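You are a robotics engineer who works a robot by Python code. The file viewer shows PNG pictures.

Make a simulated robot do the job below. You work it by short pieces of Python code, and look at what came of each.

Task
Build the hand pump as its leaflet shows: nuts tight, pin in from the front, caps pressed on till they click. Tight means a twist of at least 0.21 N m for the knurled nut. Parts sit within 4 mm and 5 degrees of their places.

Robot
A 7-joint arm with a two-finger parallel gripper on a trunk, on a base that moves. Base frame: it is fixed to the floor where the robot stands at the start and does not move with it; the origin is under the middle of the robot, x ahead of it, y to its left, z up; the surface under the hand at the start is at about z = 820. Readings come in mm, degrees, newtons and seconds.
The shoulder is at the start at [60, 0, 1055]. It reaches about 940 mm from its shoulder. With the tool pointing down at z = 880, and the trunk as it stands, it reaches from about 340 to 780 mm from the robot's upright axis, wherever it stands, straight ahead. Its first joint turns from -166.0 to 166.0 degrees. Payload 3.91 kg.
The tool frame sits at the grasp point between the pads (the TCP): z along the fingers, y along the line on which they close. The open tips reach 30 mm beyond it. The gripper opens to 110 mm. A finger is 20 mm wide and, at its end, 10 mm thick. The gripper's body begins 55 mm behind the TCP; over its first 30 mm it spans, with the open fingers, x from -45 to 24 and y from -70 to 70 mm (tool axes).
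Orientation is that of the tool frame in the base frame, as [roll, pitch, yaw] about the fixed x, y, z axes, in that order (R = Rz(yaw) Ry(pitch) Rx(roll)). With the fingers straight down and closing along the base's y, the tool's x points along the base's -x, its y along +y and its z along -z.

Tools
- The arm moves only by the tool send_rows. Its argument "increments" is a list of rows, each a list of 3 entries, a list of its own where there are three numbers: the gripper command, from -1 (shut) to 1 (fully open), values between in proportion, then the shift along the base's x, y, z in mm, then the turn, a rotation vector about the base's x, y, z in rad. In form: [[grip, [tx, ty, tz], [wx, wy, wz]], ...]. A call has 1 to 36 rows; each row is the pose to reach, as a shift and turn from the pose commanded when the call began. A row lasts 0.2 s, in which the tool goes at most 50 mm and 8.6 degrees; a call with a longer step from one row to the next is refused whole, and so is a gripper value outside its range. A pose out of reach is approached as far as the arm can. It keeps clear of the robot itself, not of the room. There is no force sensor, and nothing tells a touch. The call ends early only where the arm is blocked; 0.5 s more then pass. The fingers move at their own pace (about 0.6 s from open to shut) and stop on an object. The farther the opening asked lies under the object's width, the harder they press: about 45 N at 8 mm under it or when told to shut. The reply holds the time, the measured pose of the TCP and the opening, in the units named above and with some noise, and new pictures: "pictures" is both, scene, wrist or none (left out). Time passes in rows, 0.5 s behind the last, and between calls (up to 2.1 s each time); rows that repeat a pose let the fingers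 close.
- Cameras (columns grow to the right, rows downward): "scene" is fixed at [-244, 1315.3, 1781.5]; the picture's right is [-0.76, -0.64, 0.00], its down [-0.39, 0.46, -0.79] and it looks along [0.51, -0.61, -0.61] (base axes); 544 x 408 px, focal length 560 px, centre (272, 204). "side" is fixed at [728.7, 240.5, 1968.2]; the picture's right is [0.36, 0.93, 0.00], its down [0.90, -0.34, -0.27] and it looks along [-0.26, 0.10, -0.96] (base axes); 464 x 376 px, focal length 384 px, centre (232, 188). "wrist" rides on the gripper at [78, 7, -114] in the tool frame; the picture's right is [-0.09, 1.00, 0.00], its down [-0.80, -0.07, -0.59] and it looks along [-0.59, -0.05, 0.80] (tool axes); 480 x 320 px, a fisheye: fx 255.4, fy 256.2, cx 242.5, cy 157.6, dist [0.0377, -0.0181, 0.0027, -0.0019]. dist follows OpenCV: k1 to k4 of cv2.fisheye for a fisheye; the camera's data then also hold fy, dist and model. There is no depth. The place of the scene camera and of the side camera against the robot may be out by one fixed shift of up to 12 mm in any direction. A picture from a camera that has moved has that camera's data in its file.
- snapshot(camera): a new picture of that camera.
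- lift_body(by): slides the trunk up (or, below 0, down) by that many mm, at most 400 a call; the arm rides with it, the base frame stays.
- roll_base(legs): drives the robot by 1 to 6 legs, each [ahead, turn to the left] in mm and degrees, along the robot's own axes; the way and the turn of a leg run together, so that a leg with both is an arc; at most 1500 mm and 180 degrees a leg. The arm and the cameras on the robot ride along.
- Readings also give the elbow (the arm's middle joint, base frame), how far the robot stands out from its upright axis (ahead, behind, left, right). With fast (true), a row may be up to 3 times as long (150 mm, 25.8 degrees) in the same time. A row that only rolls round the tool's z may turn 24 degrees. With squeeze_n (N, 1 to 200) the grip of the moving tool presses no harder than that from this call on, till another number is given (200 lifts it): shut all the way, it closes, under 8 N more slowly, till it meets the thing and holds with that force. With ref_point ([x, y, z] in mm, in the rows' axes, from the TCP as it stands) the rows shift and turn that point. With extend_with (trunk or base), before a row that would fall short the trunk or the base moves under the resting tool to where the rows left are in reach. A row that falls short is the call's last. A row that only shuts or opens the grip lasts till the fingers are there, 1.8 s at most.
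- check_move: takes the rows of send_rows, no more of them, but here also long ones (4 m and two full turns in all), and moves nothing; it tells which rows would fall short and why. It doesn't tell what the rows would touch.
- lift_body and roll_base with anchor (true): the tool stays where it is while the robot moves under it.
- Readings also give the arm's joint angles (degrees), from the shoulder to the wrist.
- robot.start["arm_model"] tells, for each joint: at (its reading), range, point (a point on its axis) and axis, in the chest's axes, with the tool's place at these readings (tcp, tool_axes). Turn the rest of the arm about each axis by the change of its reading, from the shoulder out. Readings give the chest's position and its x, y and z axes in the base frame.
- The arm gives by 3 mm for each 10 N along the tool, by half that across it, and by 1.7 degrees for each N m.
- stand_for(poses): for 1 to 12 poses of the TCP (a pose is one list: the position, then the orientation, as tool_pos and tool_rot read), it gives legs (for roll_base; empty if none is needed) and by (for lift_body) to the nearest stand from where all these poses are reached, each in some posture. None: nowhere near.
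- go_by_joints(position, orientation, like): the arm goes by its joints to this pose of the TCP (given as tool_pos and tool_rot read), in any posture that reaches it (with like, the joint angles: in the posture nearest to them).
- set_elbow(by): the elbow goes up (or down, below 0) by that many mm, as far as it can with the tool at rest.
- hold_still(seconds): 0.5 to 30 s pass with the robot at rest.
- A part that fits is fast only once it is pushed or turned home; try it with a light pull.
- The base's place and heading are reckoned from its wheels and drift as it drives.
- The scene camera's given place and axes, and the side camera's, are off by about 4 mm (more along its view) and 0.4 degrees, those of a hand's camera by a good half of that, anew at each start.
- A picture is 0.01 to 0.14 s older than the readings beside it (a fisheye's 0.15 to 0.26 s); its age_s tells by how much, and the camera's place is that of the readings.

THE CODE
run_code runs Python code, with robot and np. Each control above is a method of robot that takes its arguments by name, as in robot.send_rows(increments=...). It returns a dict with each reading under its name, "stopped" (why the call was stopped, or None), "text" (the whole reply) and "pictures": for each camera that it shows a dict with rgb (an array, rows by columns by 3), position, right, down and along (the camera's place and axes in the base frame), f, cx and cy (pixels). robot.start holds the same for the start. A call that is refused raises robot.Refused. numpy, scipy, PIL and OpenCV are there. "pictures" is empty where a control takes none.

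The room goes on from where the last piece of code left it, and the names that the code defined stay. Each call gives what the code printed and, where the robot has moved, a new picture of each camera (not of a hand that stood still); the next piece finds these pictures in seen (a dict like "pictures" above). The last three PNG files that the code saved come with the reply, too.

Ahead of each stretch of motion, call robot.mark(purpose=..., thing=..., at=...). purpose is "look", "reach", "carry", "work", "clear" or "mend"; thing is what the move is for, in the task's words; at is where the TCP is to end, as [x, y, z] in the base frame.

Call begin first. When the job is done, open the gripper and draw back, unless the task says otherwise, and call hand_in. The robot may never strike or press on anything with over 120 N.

Request:
begin()

```text
The code runs in /workdir/runs/start0.
t: 0.0
tool_pos: [320.4, 215.3, 1182.0]
tool_rot: [-180.0, 0.0, 180.0]
gripper_width: 109.9
joint angles: [-44.0, -7.4, -4.1, 111.5, -0.5, 75.9, 40.1]
elbow: [56.4, -11.1, 1436.9]
trunk travel left (down, up): [-500.0, 110.0]
robot x, y, heading: [0.4, -0.1, 0.1]
stands out: [375.0, 250.0, 285.0, 258.0]
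chest position: [-0.8, -0.6, 1054.8]
chest axes: [[1.0, 0.0, 0.0], [0.0, 1.0, -0.0001], [0.0, 0.0001, 1.0]]
at 0 s; pictures: scene, wrist, side
```

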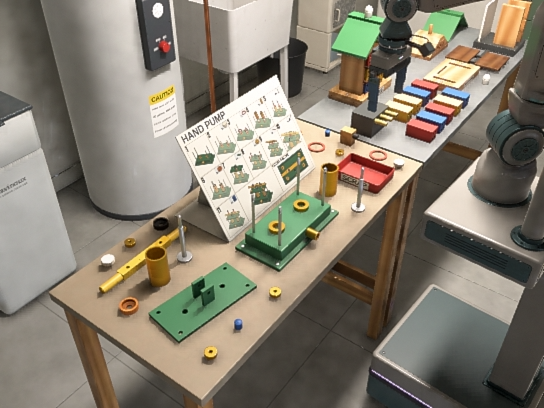

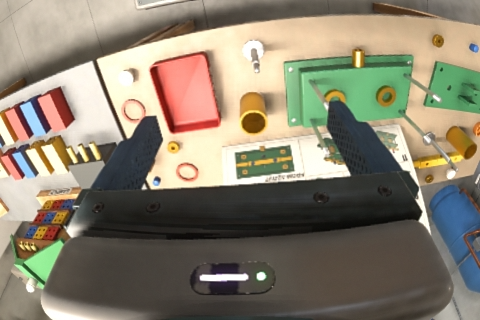

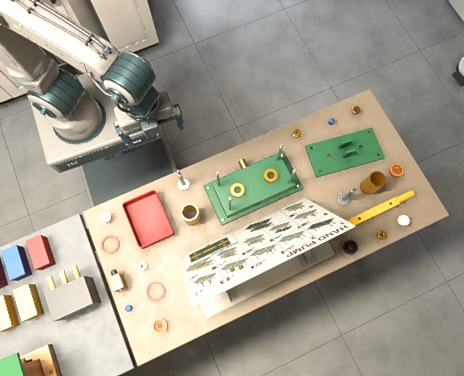

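```python
import numpy as np, cv2
from PIL import Image
print(robot.start.keys())
print(robot.start['text'])
print(robot.start['arm_model'])
P=robot.start['pictures']
for k,v in P.items():
    print(k,{a:b for a,b in v.items() if a!='rgb'})
def crop(p,box,s,fn):
    im=Image.fromarray(p['rgb'] if isinstance(p,dict) else p).crop(box)
    im=im.resize((int(im.width*s),int(im.height*s)),Image.LANCZOS); im.save(fn)
crop(P['scene'],(160,60,330,250),6,'a.png')
crop(P['scene'],(40,100,440,400),3.5,'b.png')
crop(P['side'],(70,80,460,370),3.5,'c.png')
```

```text
dict_keys(['stopped', 'text', 't', 'tool_pos', 'tool_rot', 'gripper_width', 'joint angles', 'elbow', 'trunk travel left (down, up)', 'robot x, y, heading', 'stands out', 'chest position', 'chest axes', 'pictures', 'arm_model'])
t: 0.0
tool_pos: [320.4, 215.3, 1182.0]
tool_rot: [-180.0, 0.0, 180.0]
gripper_width: 109.9
joint angles: [-44.0, -7.4, -4.1, 111.5, -0.5, 75.9, 40.1]
elbow: [56.4, -11.1, 1436.9]
trunk travel left (down, up): [-500.0, 110.0]
robot x, y, heading: [0.4, -0.1, 0.1]
stands out: [375.0, 250.0, 285.0, 258.0]
chest position: [-0.8, -0.6, 1054.8]
chest axes: [[1.0, 0.0, 0.0], [0.0, 1.0, -0.0001], [0.0, 0.0001, 1.0]]
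{'at': [-44.03, -7.41, -4.06, 111.55, -0.54, 75.85, 40.13], 'range': [[-164.0, 164.0], [-84.0, 118.0], [-147.0, 147.0], [2.0, 147.0], [-164.0, 164.0], [-115.0, 115.0], [-172.0, 172.0]], 'point': [[60.0, -0.1, -159.9], [60.0, -0.1, 0.1], [49.4, -10.4, 113.1], [53.5, -10.2, 381.8], [143.8, 65.5, 391.0], [320.3, 214.2, 332.8], [320.3, 214.2, 262.8]], 'axis': [[0.0, 0.0001, -1.0], [-0.695, 0.719, 0.0001], [-0.0927, -0.0897, 0.9916], [-0.6427, 0.7661, 0.0092], [0.7414, 0.625, -0.2445], [-0.6445, 0.7646, 0.0001], [-0.0001, 0.0001, -1.0]], 'slides': [False, False, False, False, False, False, False], 'tcp': [320.3, 214.3, 127.8], 'tool_axes': [[-1.0, 0.0, 0.0001], [0.0, 1.0, 0.0001], [-0.0001, 0.0001, -1.0]]}
scene {'position': array([-244. , 1315.3, 1781.5]), 'right': array([-0.7643, -0.6448,  0.    ]), 'down': array([-0.3922,  0.4649, -0.7938]), 'along': array([ 0.5118, -0.6067, -0.6082]), 'f': 560.5, 'cx': 272.0, 'cy': 204.0, 'age_s': 0.084}
wrist {'position': array([ 242.7,  221.5, 1296.3]), 'right': array([ 8.94e-02,  9.96e-01, -5.00e-04]), 'down': array([ 0.8019, -0.0717,  0.593 ]), 'along': array([ 0.5906, -0.0534, -0.8052]), 'f': 255.4, 'cx': 242.5, 'cy': 157.6, 'fy': 256.2, 'dist': array([ 0.0377, -0.0181,  0.0027, -0.0019]), 'model': 'fisheye', 'age_s': 0.243}
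side {'position': array([ 728.7,  240.5, 1968.2]), 'right': array([0.3553, 0.9348, 0.    ]), 'down': array([ 0.8991, -0.3417, -0.2737]), 'along': array([-0.2558,  0.0972, -0.9618]), 'f': 384.4, 'cx': 232.0, 'cy': 188.0, 'age_s': 0.07}
at 0 s; pictures: a.png, b.png, c.png
```

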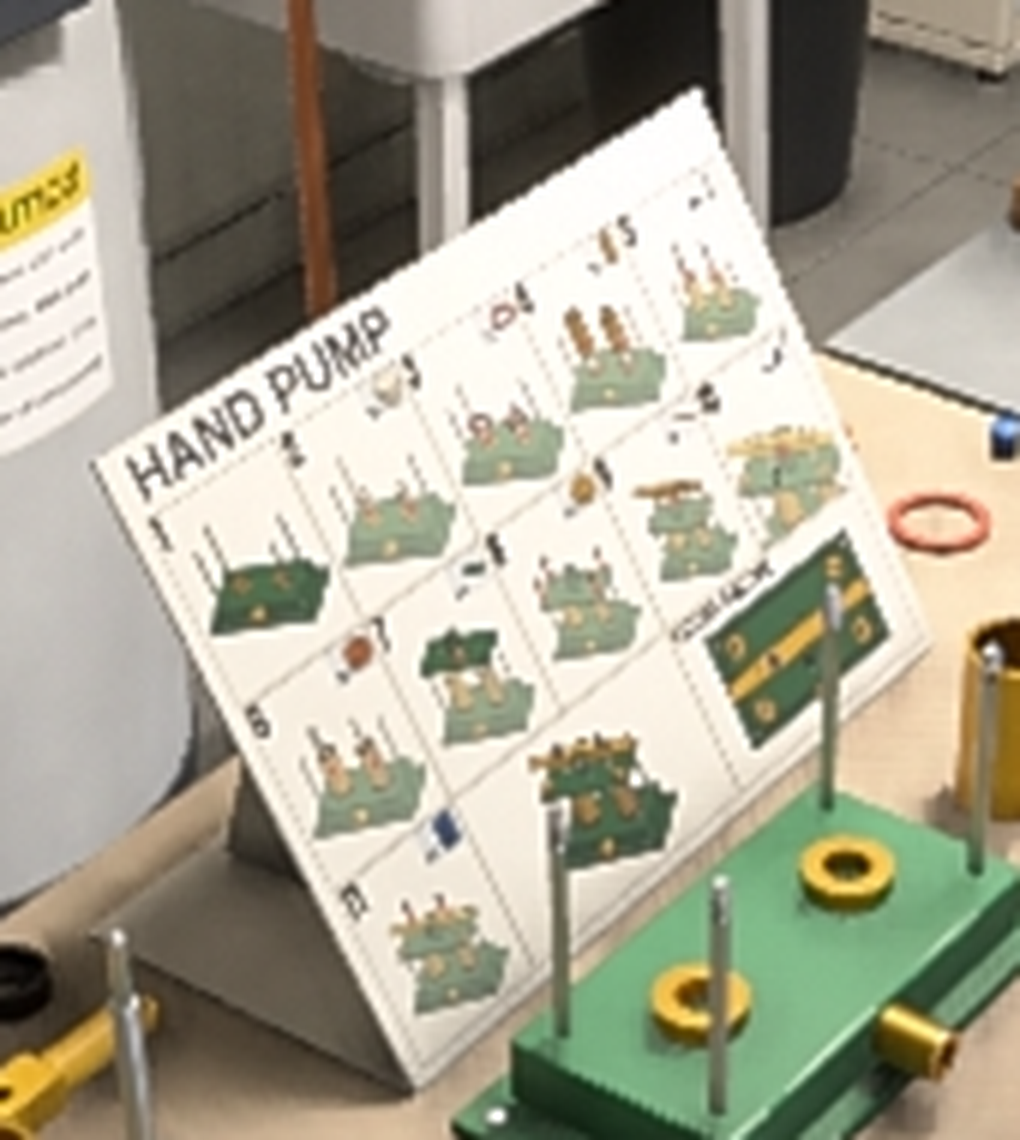

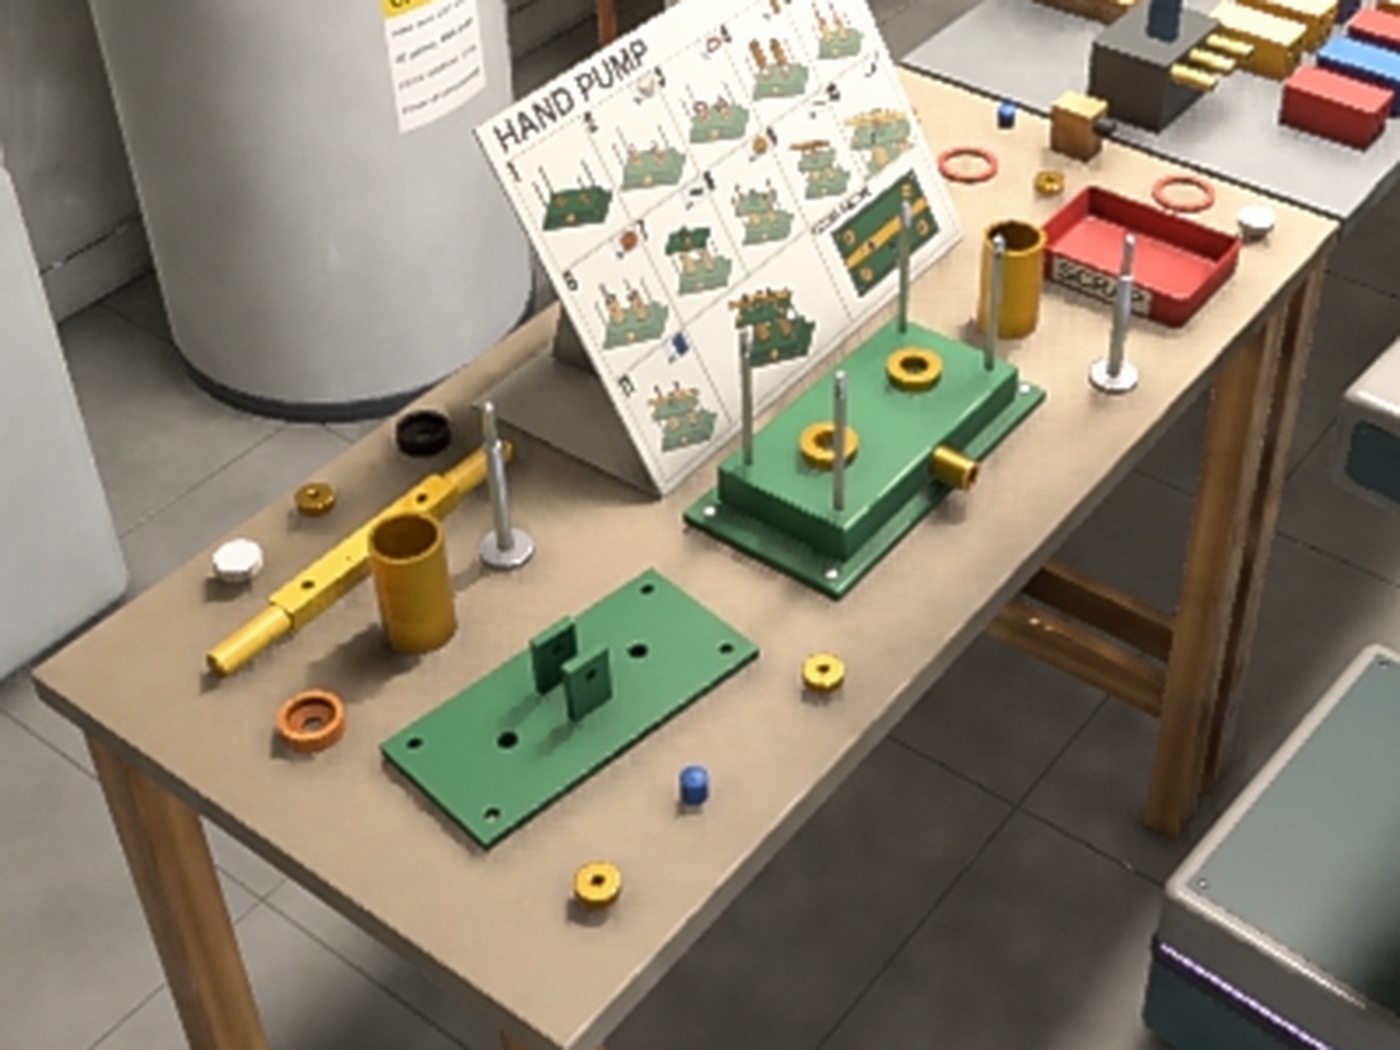

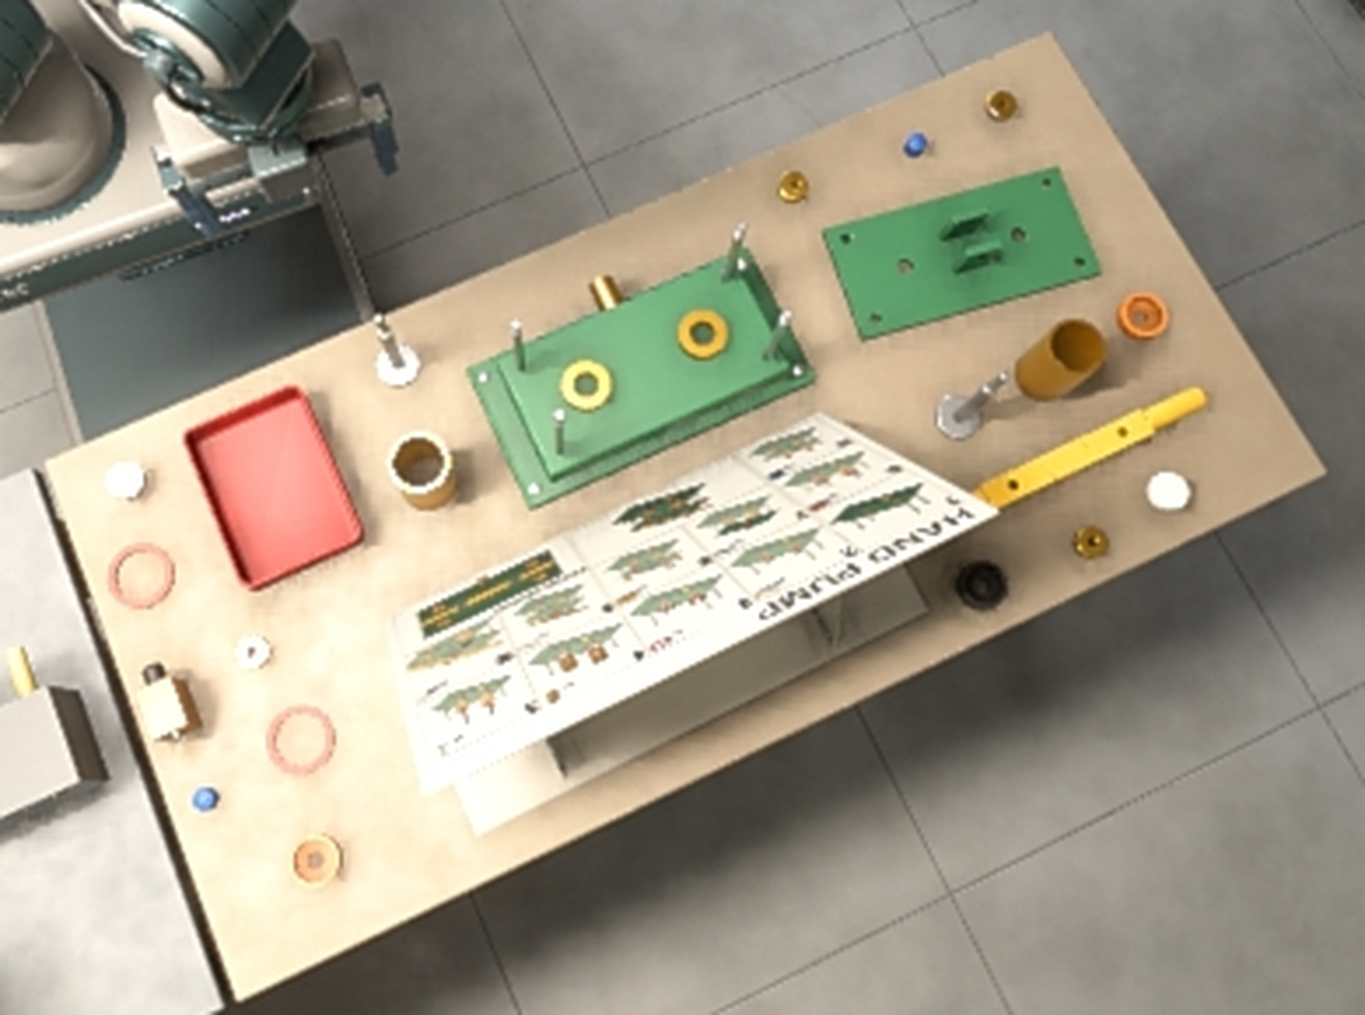

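```python
from scipy.spatial.transform import Rotation as Rot
def snap(cam,n=1):
    acc=[];p=None
    for i in range(n):
        r=robot.snapshot(camera=cam); p=r['pictures'][cam]; acc.append(p['rgb'].astype(float))
    p=dict(p); p['rgb']=np.clip(np.mean(acc,0)+.5,0,255).astype(np.uint8); p['reading']={k:v for k,v in r.items() if k not in('pictures','text')}
    return p
def camR(p): return np.array([p['right'],p['down'],p['along']],float)
def proj(p,X):
    X=np.asarray(X,float); c=(X-p['position'])@camR(p).T
    if p.get('model')=='fisheye':
        r=np.hypot(c[...,0],c[...,1]); th=np.arctan2(r,c[...,2]); k=p['dist']
        td=th*(1+k[0]*th**2+k[1]*th**4+k[2]*th**6+k[3]*th**8); s=td/np.maximum(r,1e-9)
        return np.stack([p['f']*s*c[...,0]+p['cx'],p['fy']*s*c[...,1]+p['cy']],-1)
    return np.stack([p['f']*c[...,0]/c[...,2]+p['cx'],p['f']*c[...,1]/c[...,2]+p['cy']],-1)
def ray(p,u,v):
    if p.get('model')=='fisheye':
        x=(u-p['cx'])/p['f']; y=(v-p['cy'])/p['fy']; td=np.hypot(x,y); th=td;k=p['dist']
        for i in range(20): th=td/(1+k[0]*th**2+k[1]*th**4+k[2]*th**6+k[3]*th**8)
        d=np.array([np.sin(th)*x/max(td,1e-9),np.sin(th)*y/max(td,1e-9),np.cos(th)])
    else: d=np.array([(u-p['cx'])/p['f'],(v-p['cy'])/p['f'],1.])
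    d=d@camR(p); return d/np.linalg.norm(d)
def onz(p,u,v,z):
    d=ray(p,u,v); return p['position']+d*(z-p['position'][2])/d[2]
def tri(obs):
    A=np.zeros((3,3));b=np.zeros(3)
    for p,u,v in obs:
        d=ray(p,u,v);M=np.eye(3)-np.outer(d,d);A+=M;b+=M@p['position']
    X=np.linalg.solve(A,b); return X,[np.round(proj(p,X)-[u,v],1) for p,u,v in obs]
def plane_view(p,o,ex,ey,w,h,res):
    # image px (i,j) -> o+ex*i*res+ey*j*res
    jj,ii=np.mgrid[0:int(h/res),0:int(w/res)]
    X=np.asarray(o,float)+ii[...,None]*res*np.asarray(ex,float)+jj[...,None]*res*np.asarray(ey,float)
    uv=proj(p,X).astype(np.float32)
    return cv2.remap(p['rgb'],uv[...,0],uv[...,1],cv2.INTER_CUBIC)
S0=snap('scene',8);D0=snap('side',8);W0=snap('wrist',8)
print(S0['reading'])
crop(W0,(0,0,480,320),3,'a.png')
crop(S0,(160,60,330,250),6,'b.png')
# leaflet corners
def sc(x,y): return (160+x/6,60+y/6)
def sd(x,y): return (70+x/3.5,80+y/3.5)
for a,b in [((92,460),(1000,512)),((697,88),(422,795)),((933,645),(388,612)),((415,1092),(822,412))]:
    print(tri([(S0,*sc(*a)),(D0,*sd(*b))]))
```

```text
{'stopped': None, 'taken': ''}
(array([ 685.57874844,  567.80074287, 1088.0636902 ]), [array([1.9, 0.3]), array([1.9, 0.7])])
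(array([ 718.16340691,  151.25384594, 1094.64104069]), [array([ 1.1, -0.1]), array([1.3, 0.7])])
(array([566.44981027, 145.34962674, 835.87634334]), [array([ 1. , -0.1]), array([0.9, 0.5])])
(array([536.16381882, 555.6981886 , 828.08363348]), [array([1.4, 0. ]), array([1.1, 0.5])])
at 0 s; pictures: a.png, b.png
```

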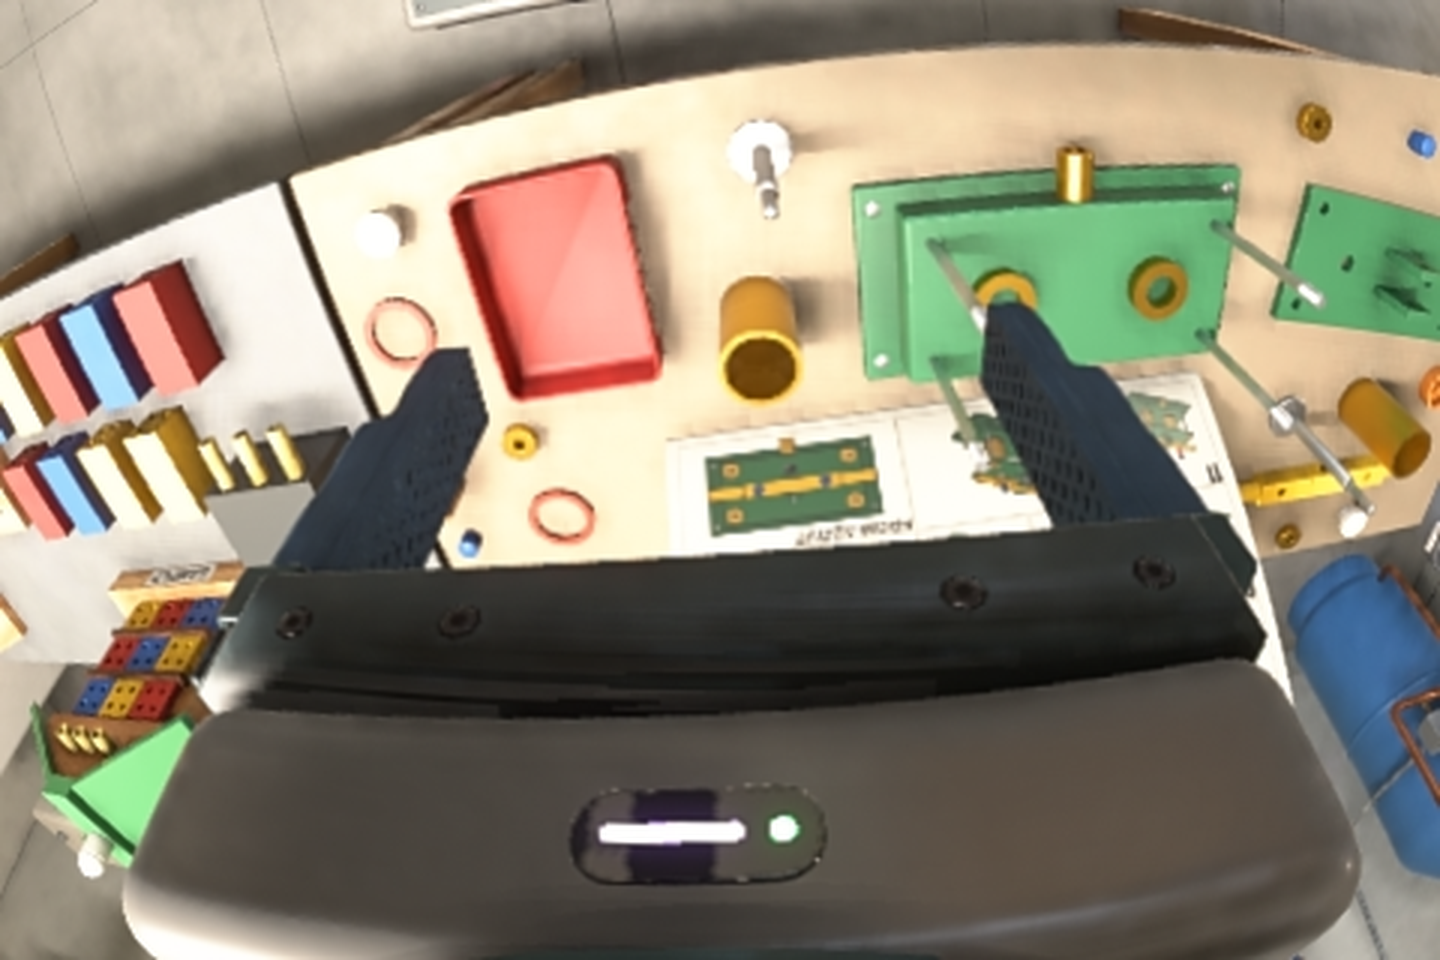

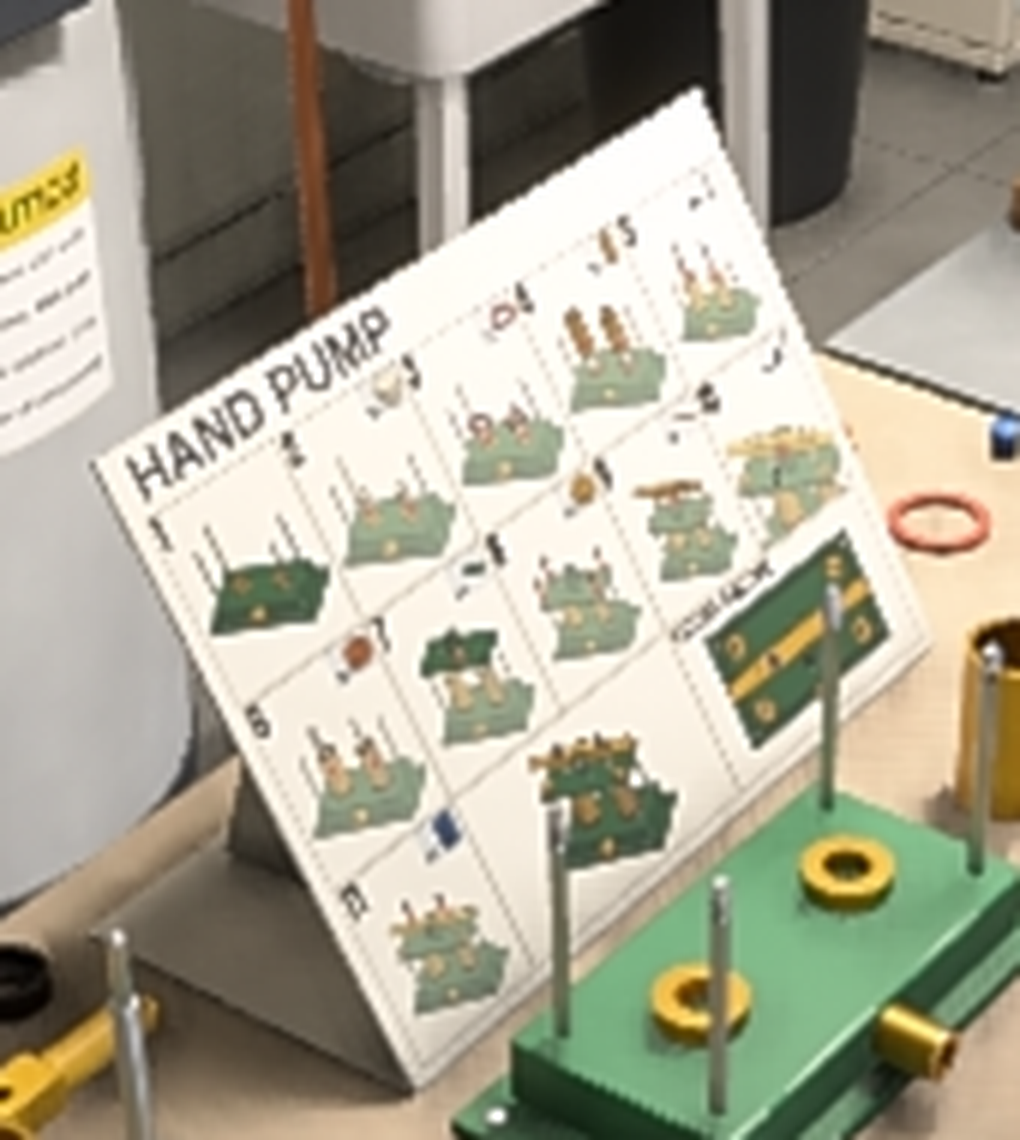

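```python
def homog(p,quad,w,h):
    H=cv2.getPerspectiveTransform(np.float32(quad),np.float32([[0,0],[w,0],[w,h],[0,h]]))
    return cv2.warpPerspective(p['rgb'],H,(w,h),flags=cv2.INTER_LANCZOS4)
q=[sc(92,460),sc(697,88),sc(933,645),sc(415,1092)]
q=[(a-.5,b-.5) for a,b in q]
Image.fromarray(homog(S0,q,1400,1000)).save('a.png')
def topview(p,z,x0=250,x1=850,y0=-120,y1=1000,res=0.8,grid=50):
    im=plane_view(p,[x1,y1,z],[0,-1,0],[-1,0,0],y1-y0,x1-x0,res).copy()
    for x in range(int(np.ceil(x0/grid)*grid),int(x1),grid):
        j=int((x1-x)/res); cv2.line(im,(0,j),(12,j),(255,0,255),1); cv2.putText(im,str(x),(14,j+4),0,.4,(255,0,255),1)
    for y in range(int(np.ceil(y0/grid)*grid),int(y1),grid):
        i=int((y1-y)/res); cv2.line(im,(i,0),(i,12),(255,0,255),1); cv2.putText(im,str(y),(i-12,24),0,.4,(255,0,255),1)
    return im
Image.fromarray(topview(D0,825)).save('b.png')
Image.fromarray(topview(S0,825)).save('c.png')
```

```text
at 0 s; pictures: a.png, b.png, c.png
```

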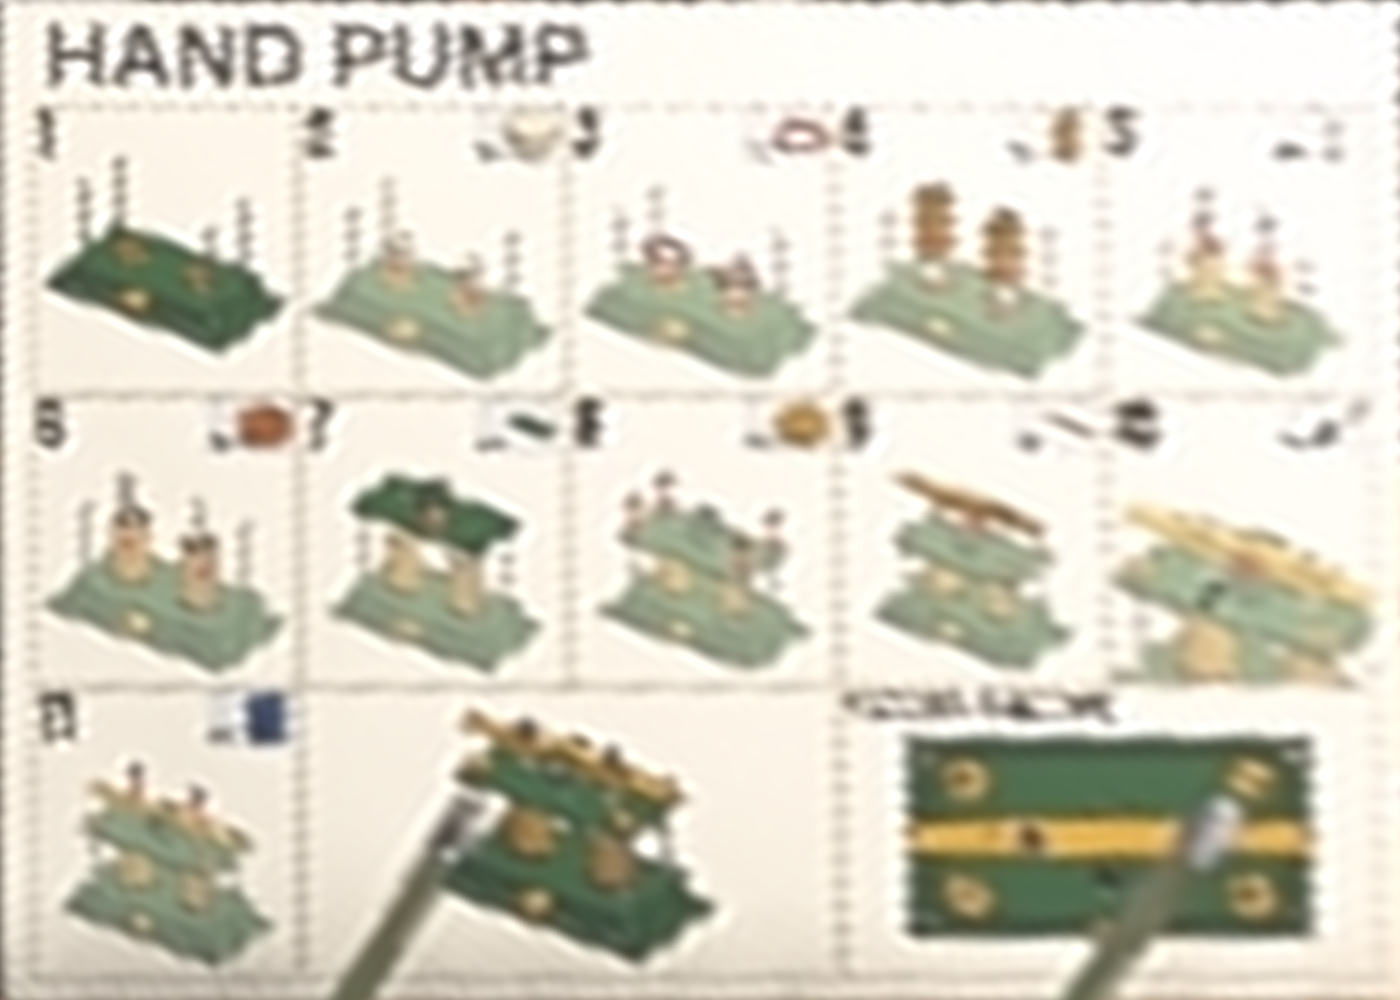

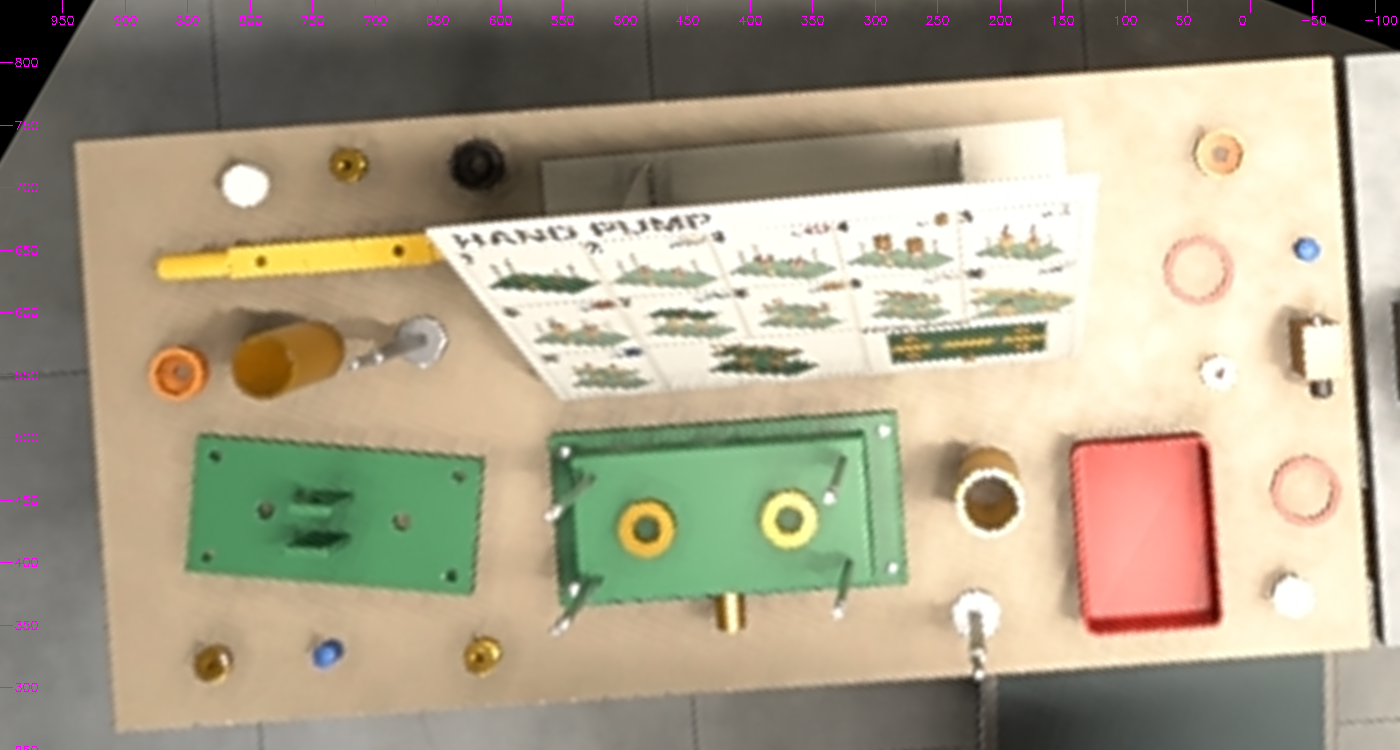

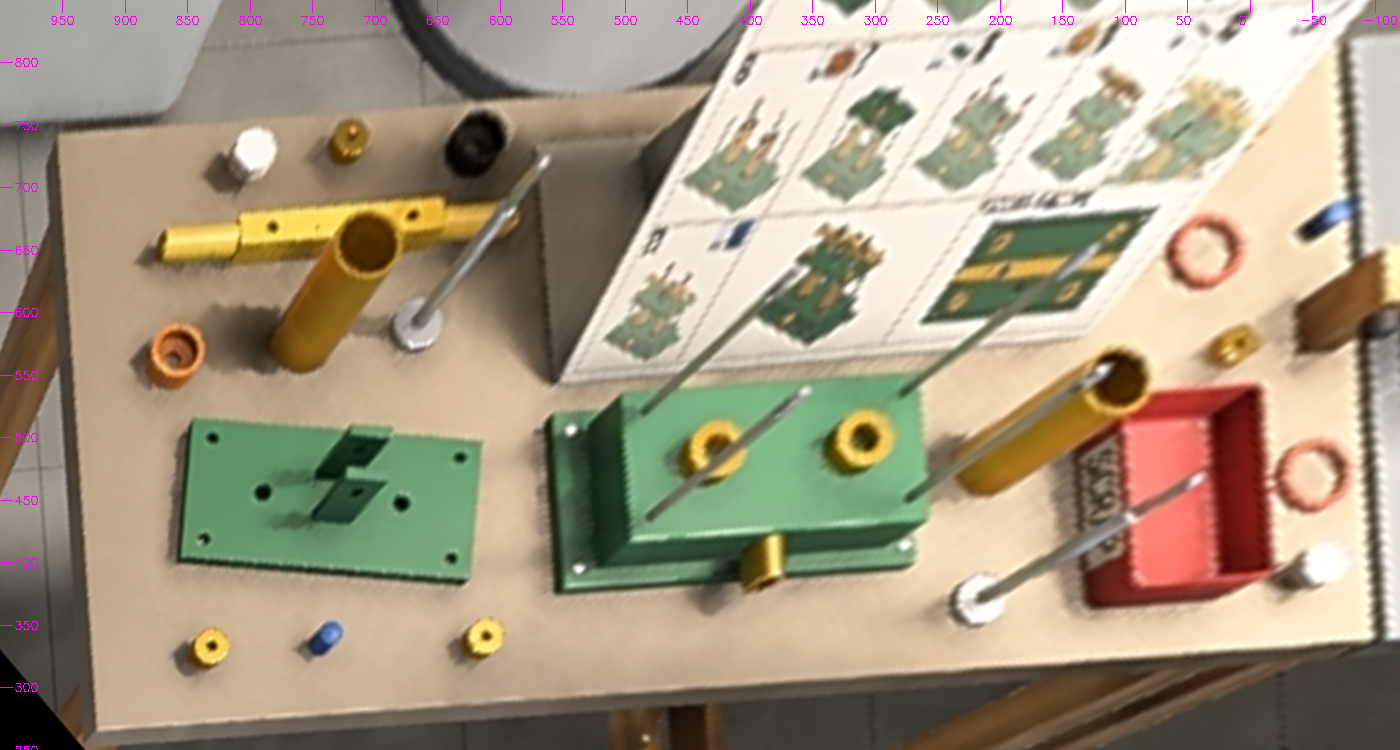

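```python
def gcrop(p,box,s,fn=None,step=10,pts=None,lines=None):
    x0,y0,x1,y1=box
    M=np.float32([[s,0,-x0*s],[0,s,-y0*s]])   # pixel centre u -> (u-x0)*s
    im=cv2.warpAffine(p['rgb'],M,(int((x1-x0)*s),int((y1-y0)*s)),flags=cv2.INTER_CUBIC).copy()
    if step:
        for x in range(int(np.ceil(x0/step)*step),int(x1),step):
            i=int((x-x0)*s); cv2.line(im,(i,0),(i,8),(255,0,255),1); cv2.putText(im,str(x),(i-12,20),0,.4,(255,0,255),1)
        for y in range(int(np.ceil(y0/step)*step),int(y1),step):
            j=int((y-y0)*s); cv2.line(im,(0,j),(8,j),(255,0,255),1); cv2.putText(im,str(y),(10,j+4),0,.4,(255,0,255),1)
    if pts is not None:
        for X in pts:
            u,v=(proj(p,X)-[x0,y0])*s; cv2.drawMarker(im,(int(round(u)),int(round(v))),(0,255,255),cv2.MARKER_CROSS,9,1)
    if lines is not None:
        for L in lines:
            uv=(proj(p,np.array(L))-[x0,y0])*s
            cv2.polylines(im,[np.int32(np.round(uv*16))],False,(0,255,255),1,cv2.LINE_AA,4)
    if fn: Image.fromarray(im).save(fn)
    return im
gcrop(S0,(225,115,415,280),7,'a.png')
gcrop(S0,(85,195,295,375),6,'b.png')
gcrop(D0,(170,130,320,240),8,'c.png');
```

```text
at 0 s; pictures: a.png, b.png, c.png
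```

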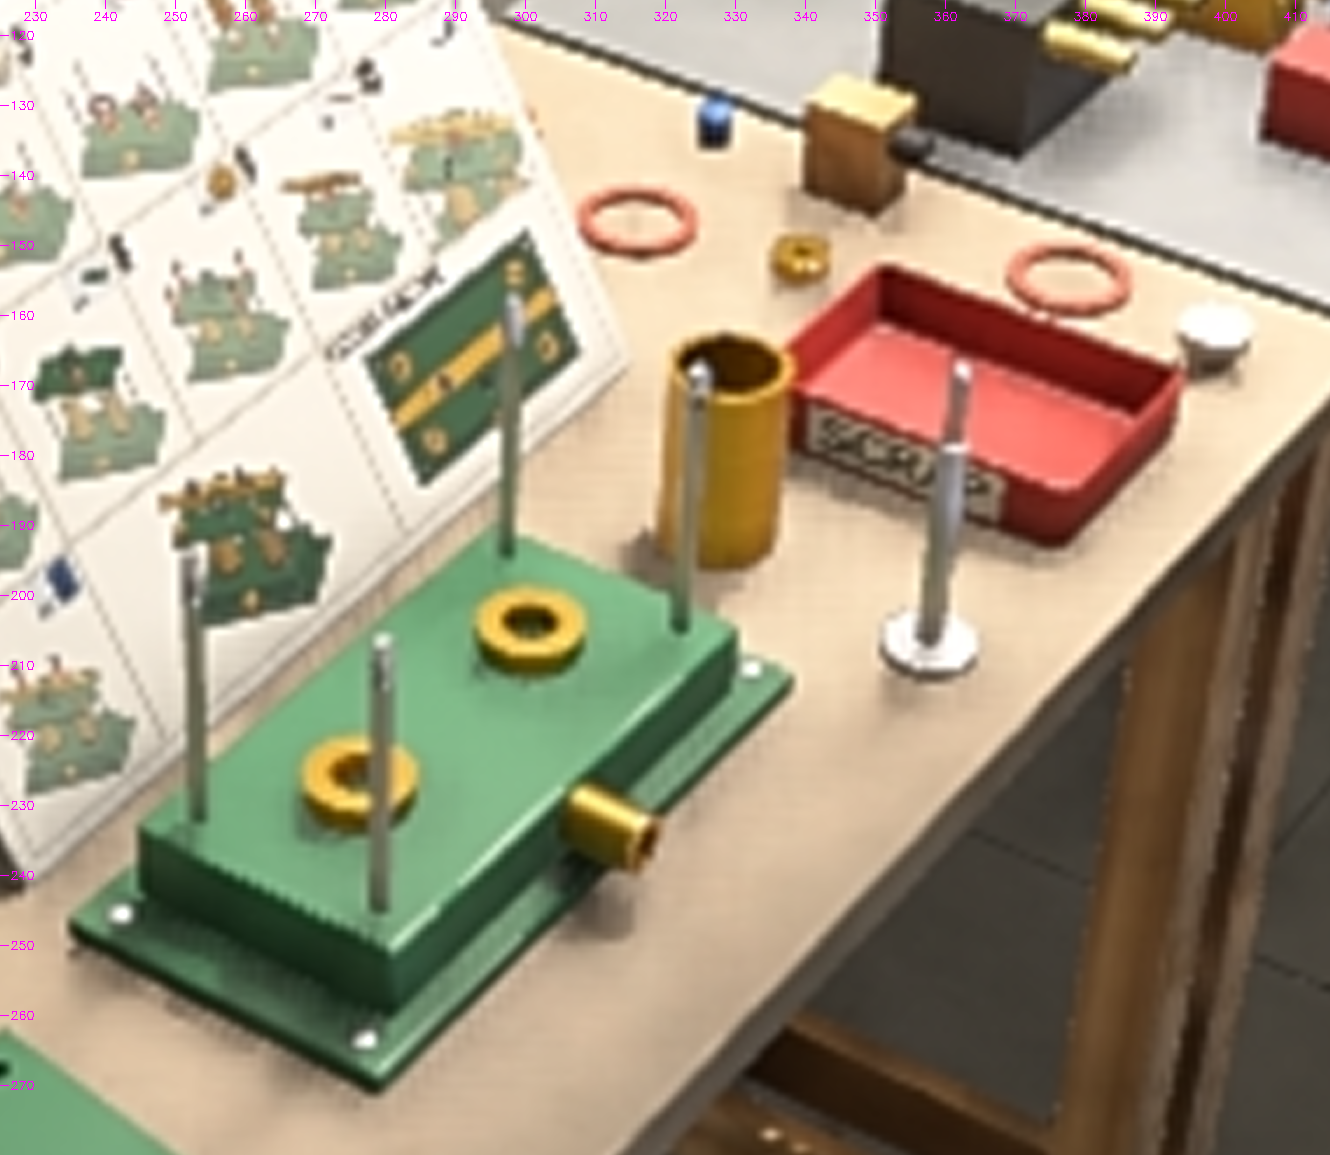

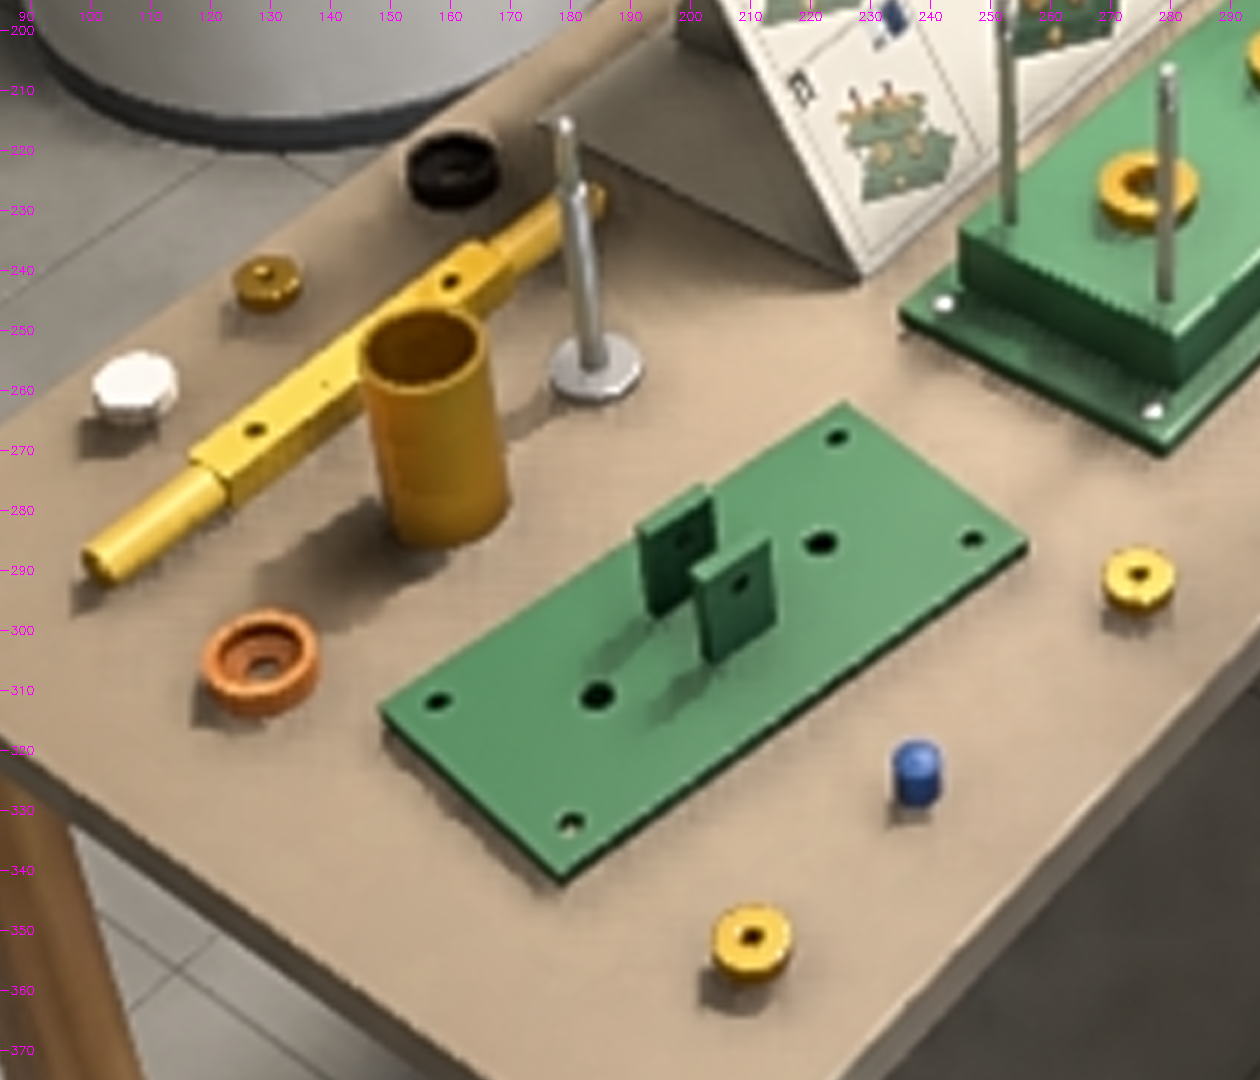

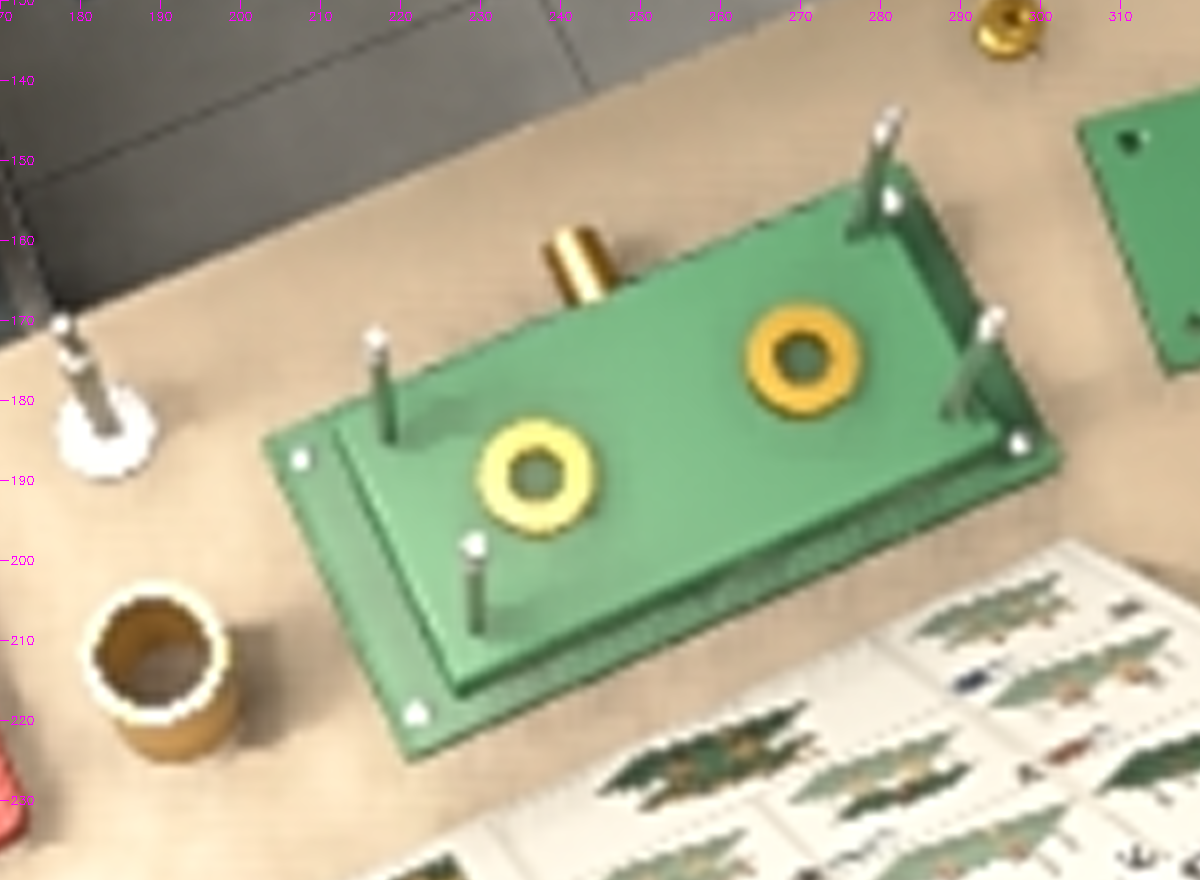

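```python
gcrop(W0,(230,20,480,190),5.5,'a.png')
gcrop(D0,(285,85,455,265),6.5,'b.png')
gcrop(D0,(80,180,220,345),7,'c.png');
```

```text
at 0 s; pictures: a.png, b.png, c.png
```

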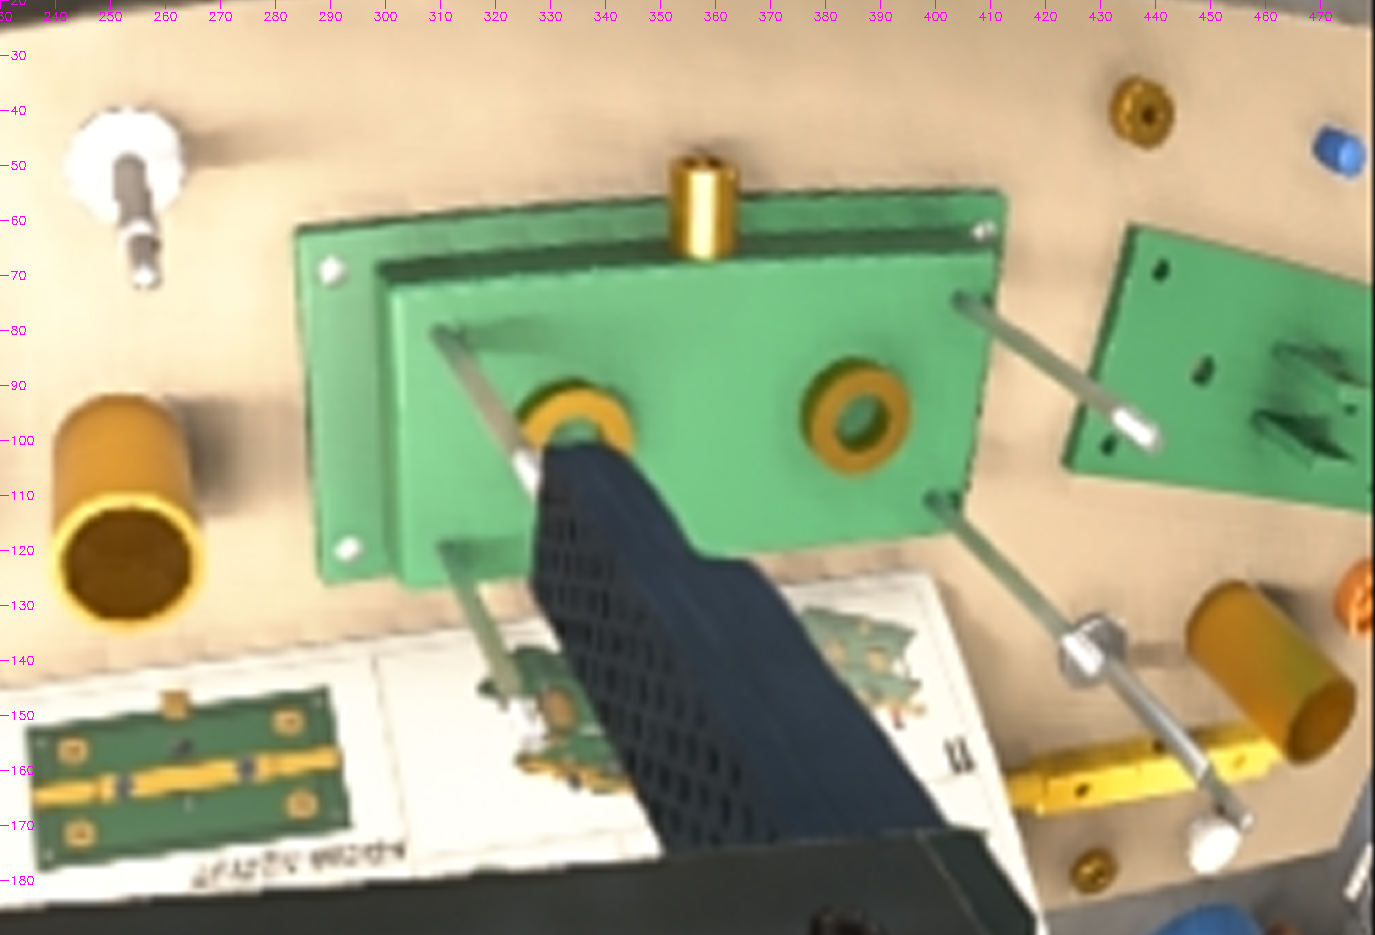

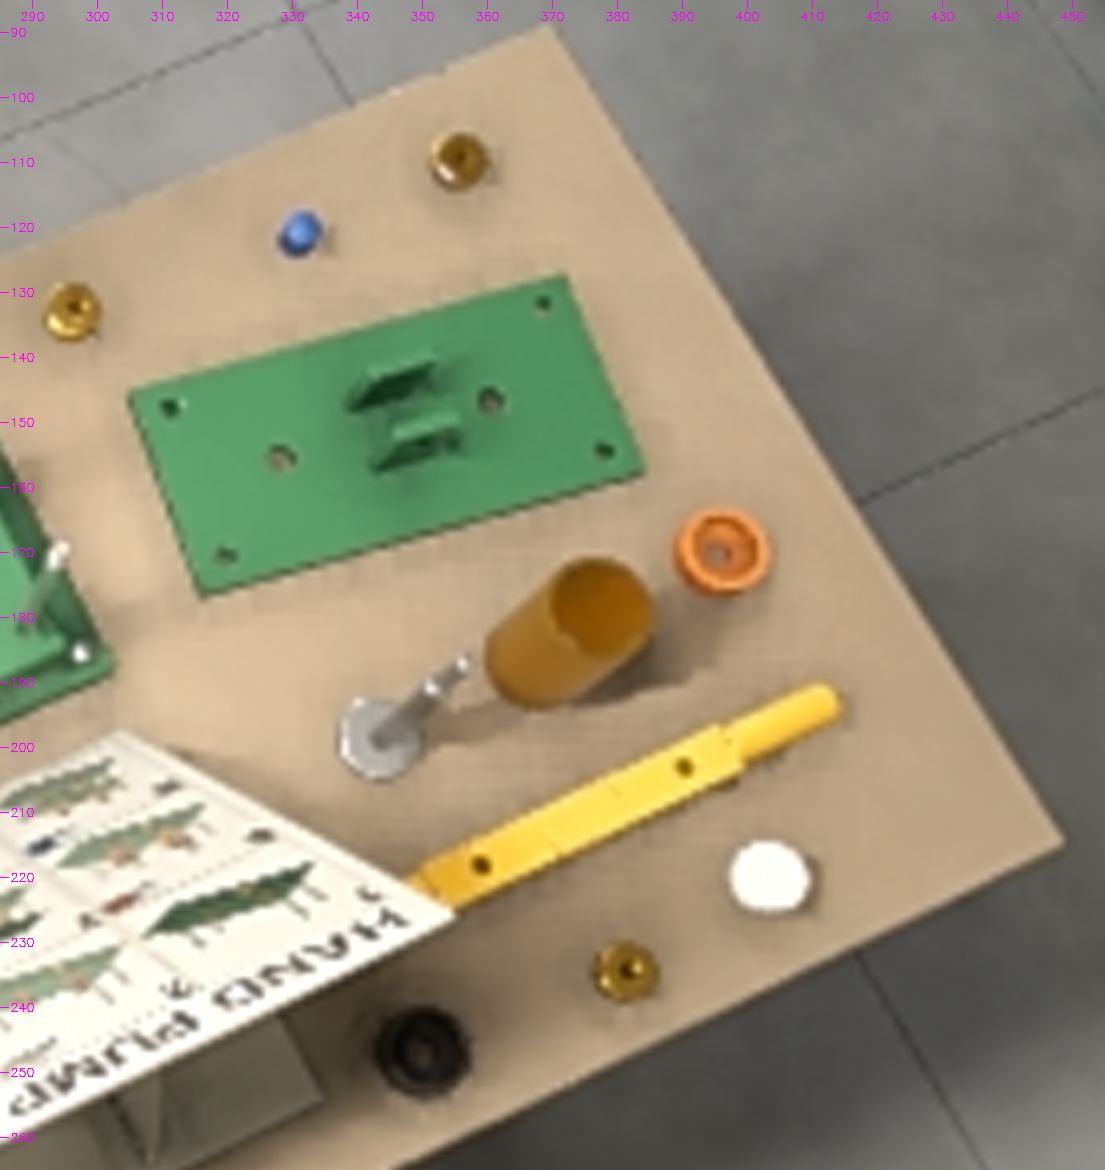

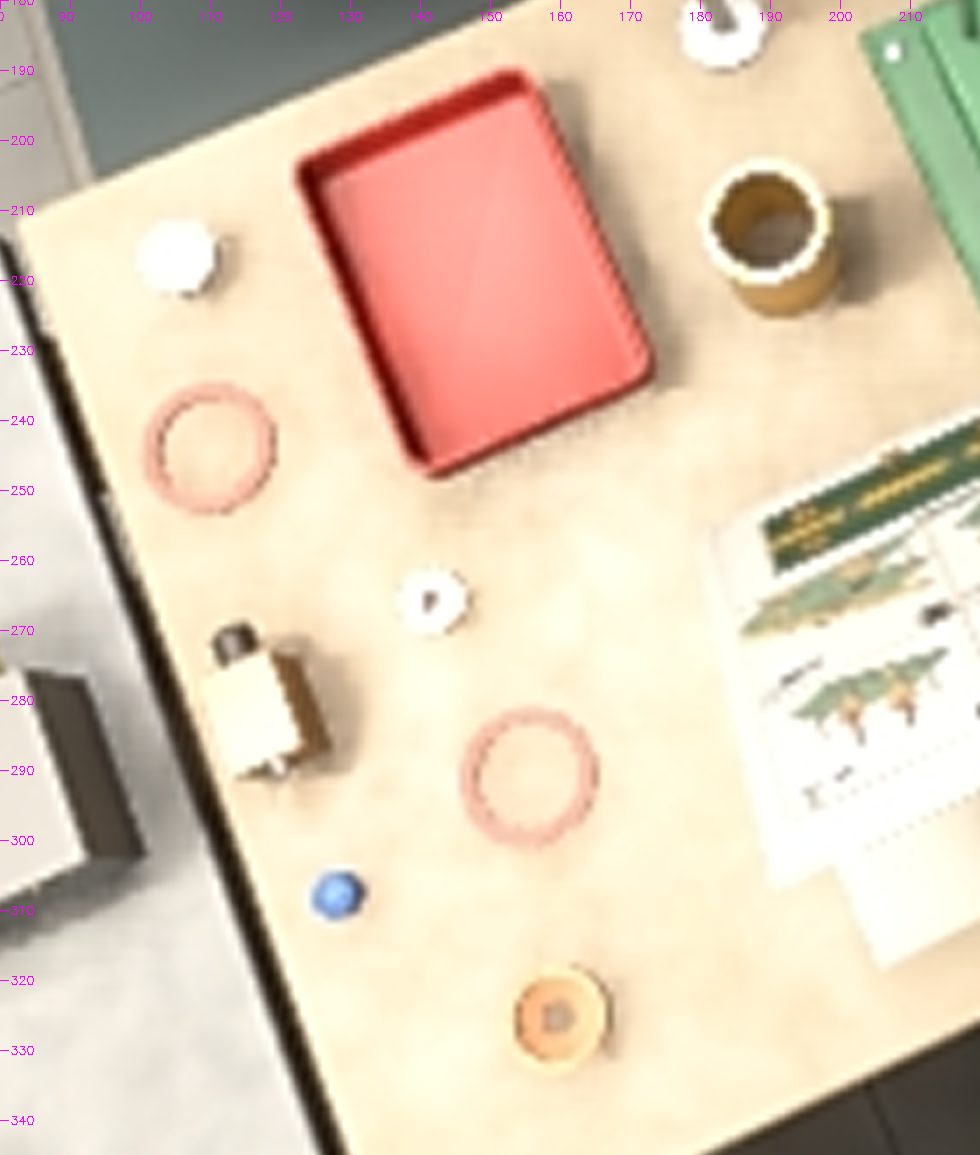

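```python
gcrop(W0,(90,30,280,200),6.5,'a.png')
gcrop(S0,(330,0,544,408),3,'b.png',step=20)
gcrop(D0,(0,0,230,230),5,'c.png',step=20);
```

```text
at 0 s; pictures: a.png, b.png, c.png
```

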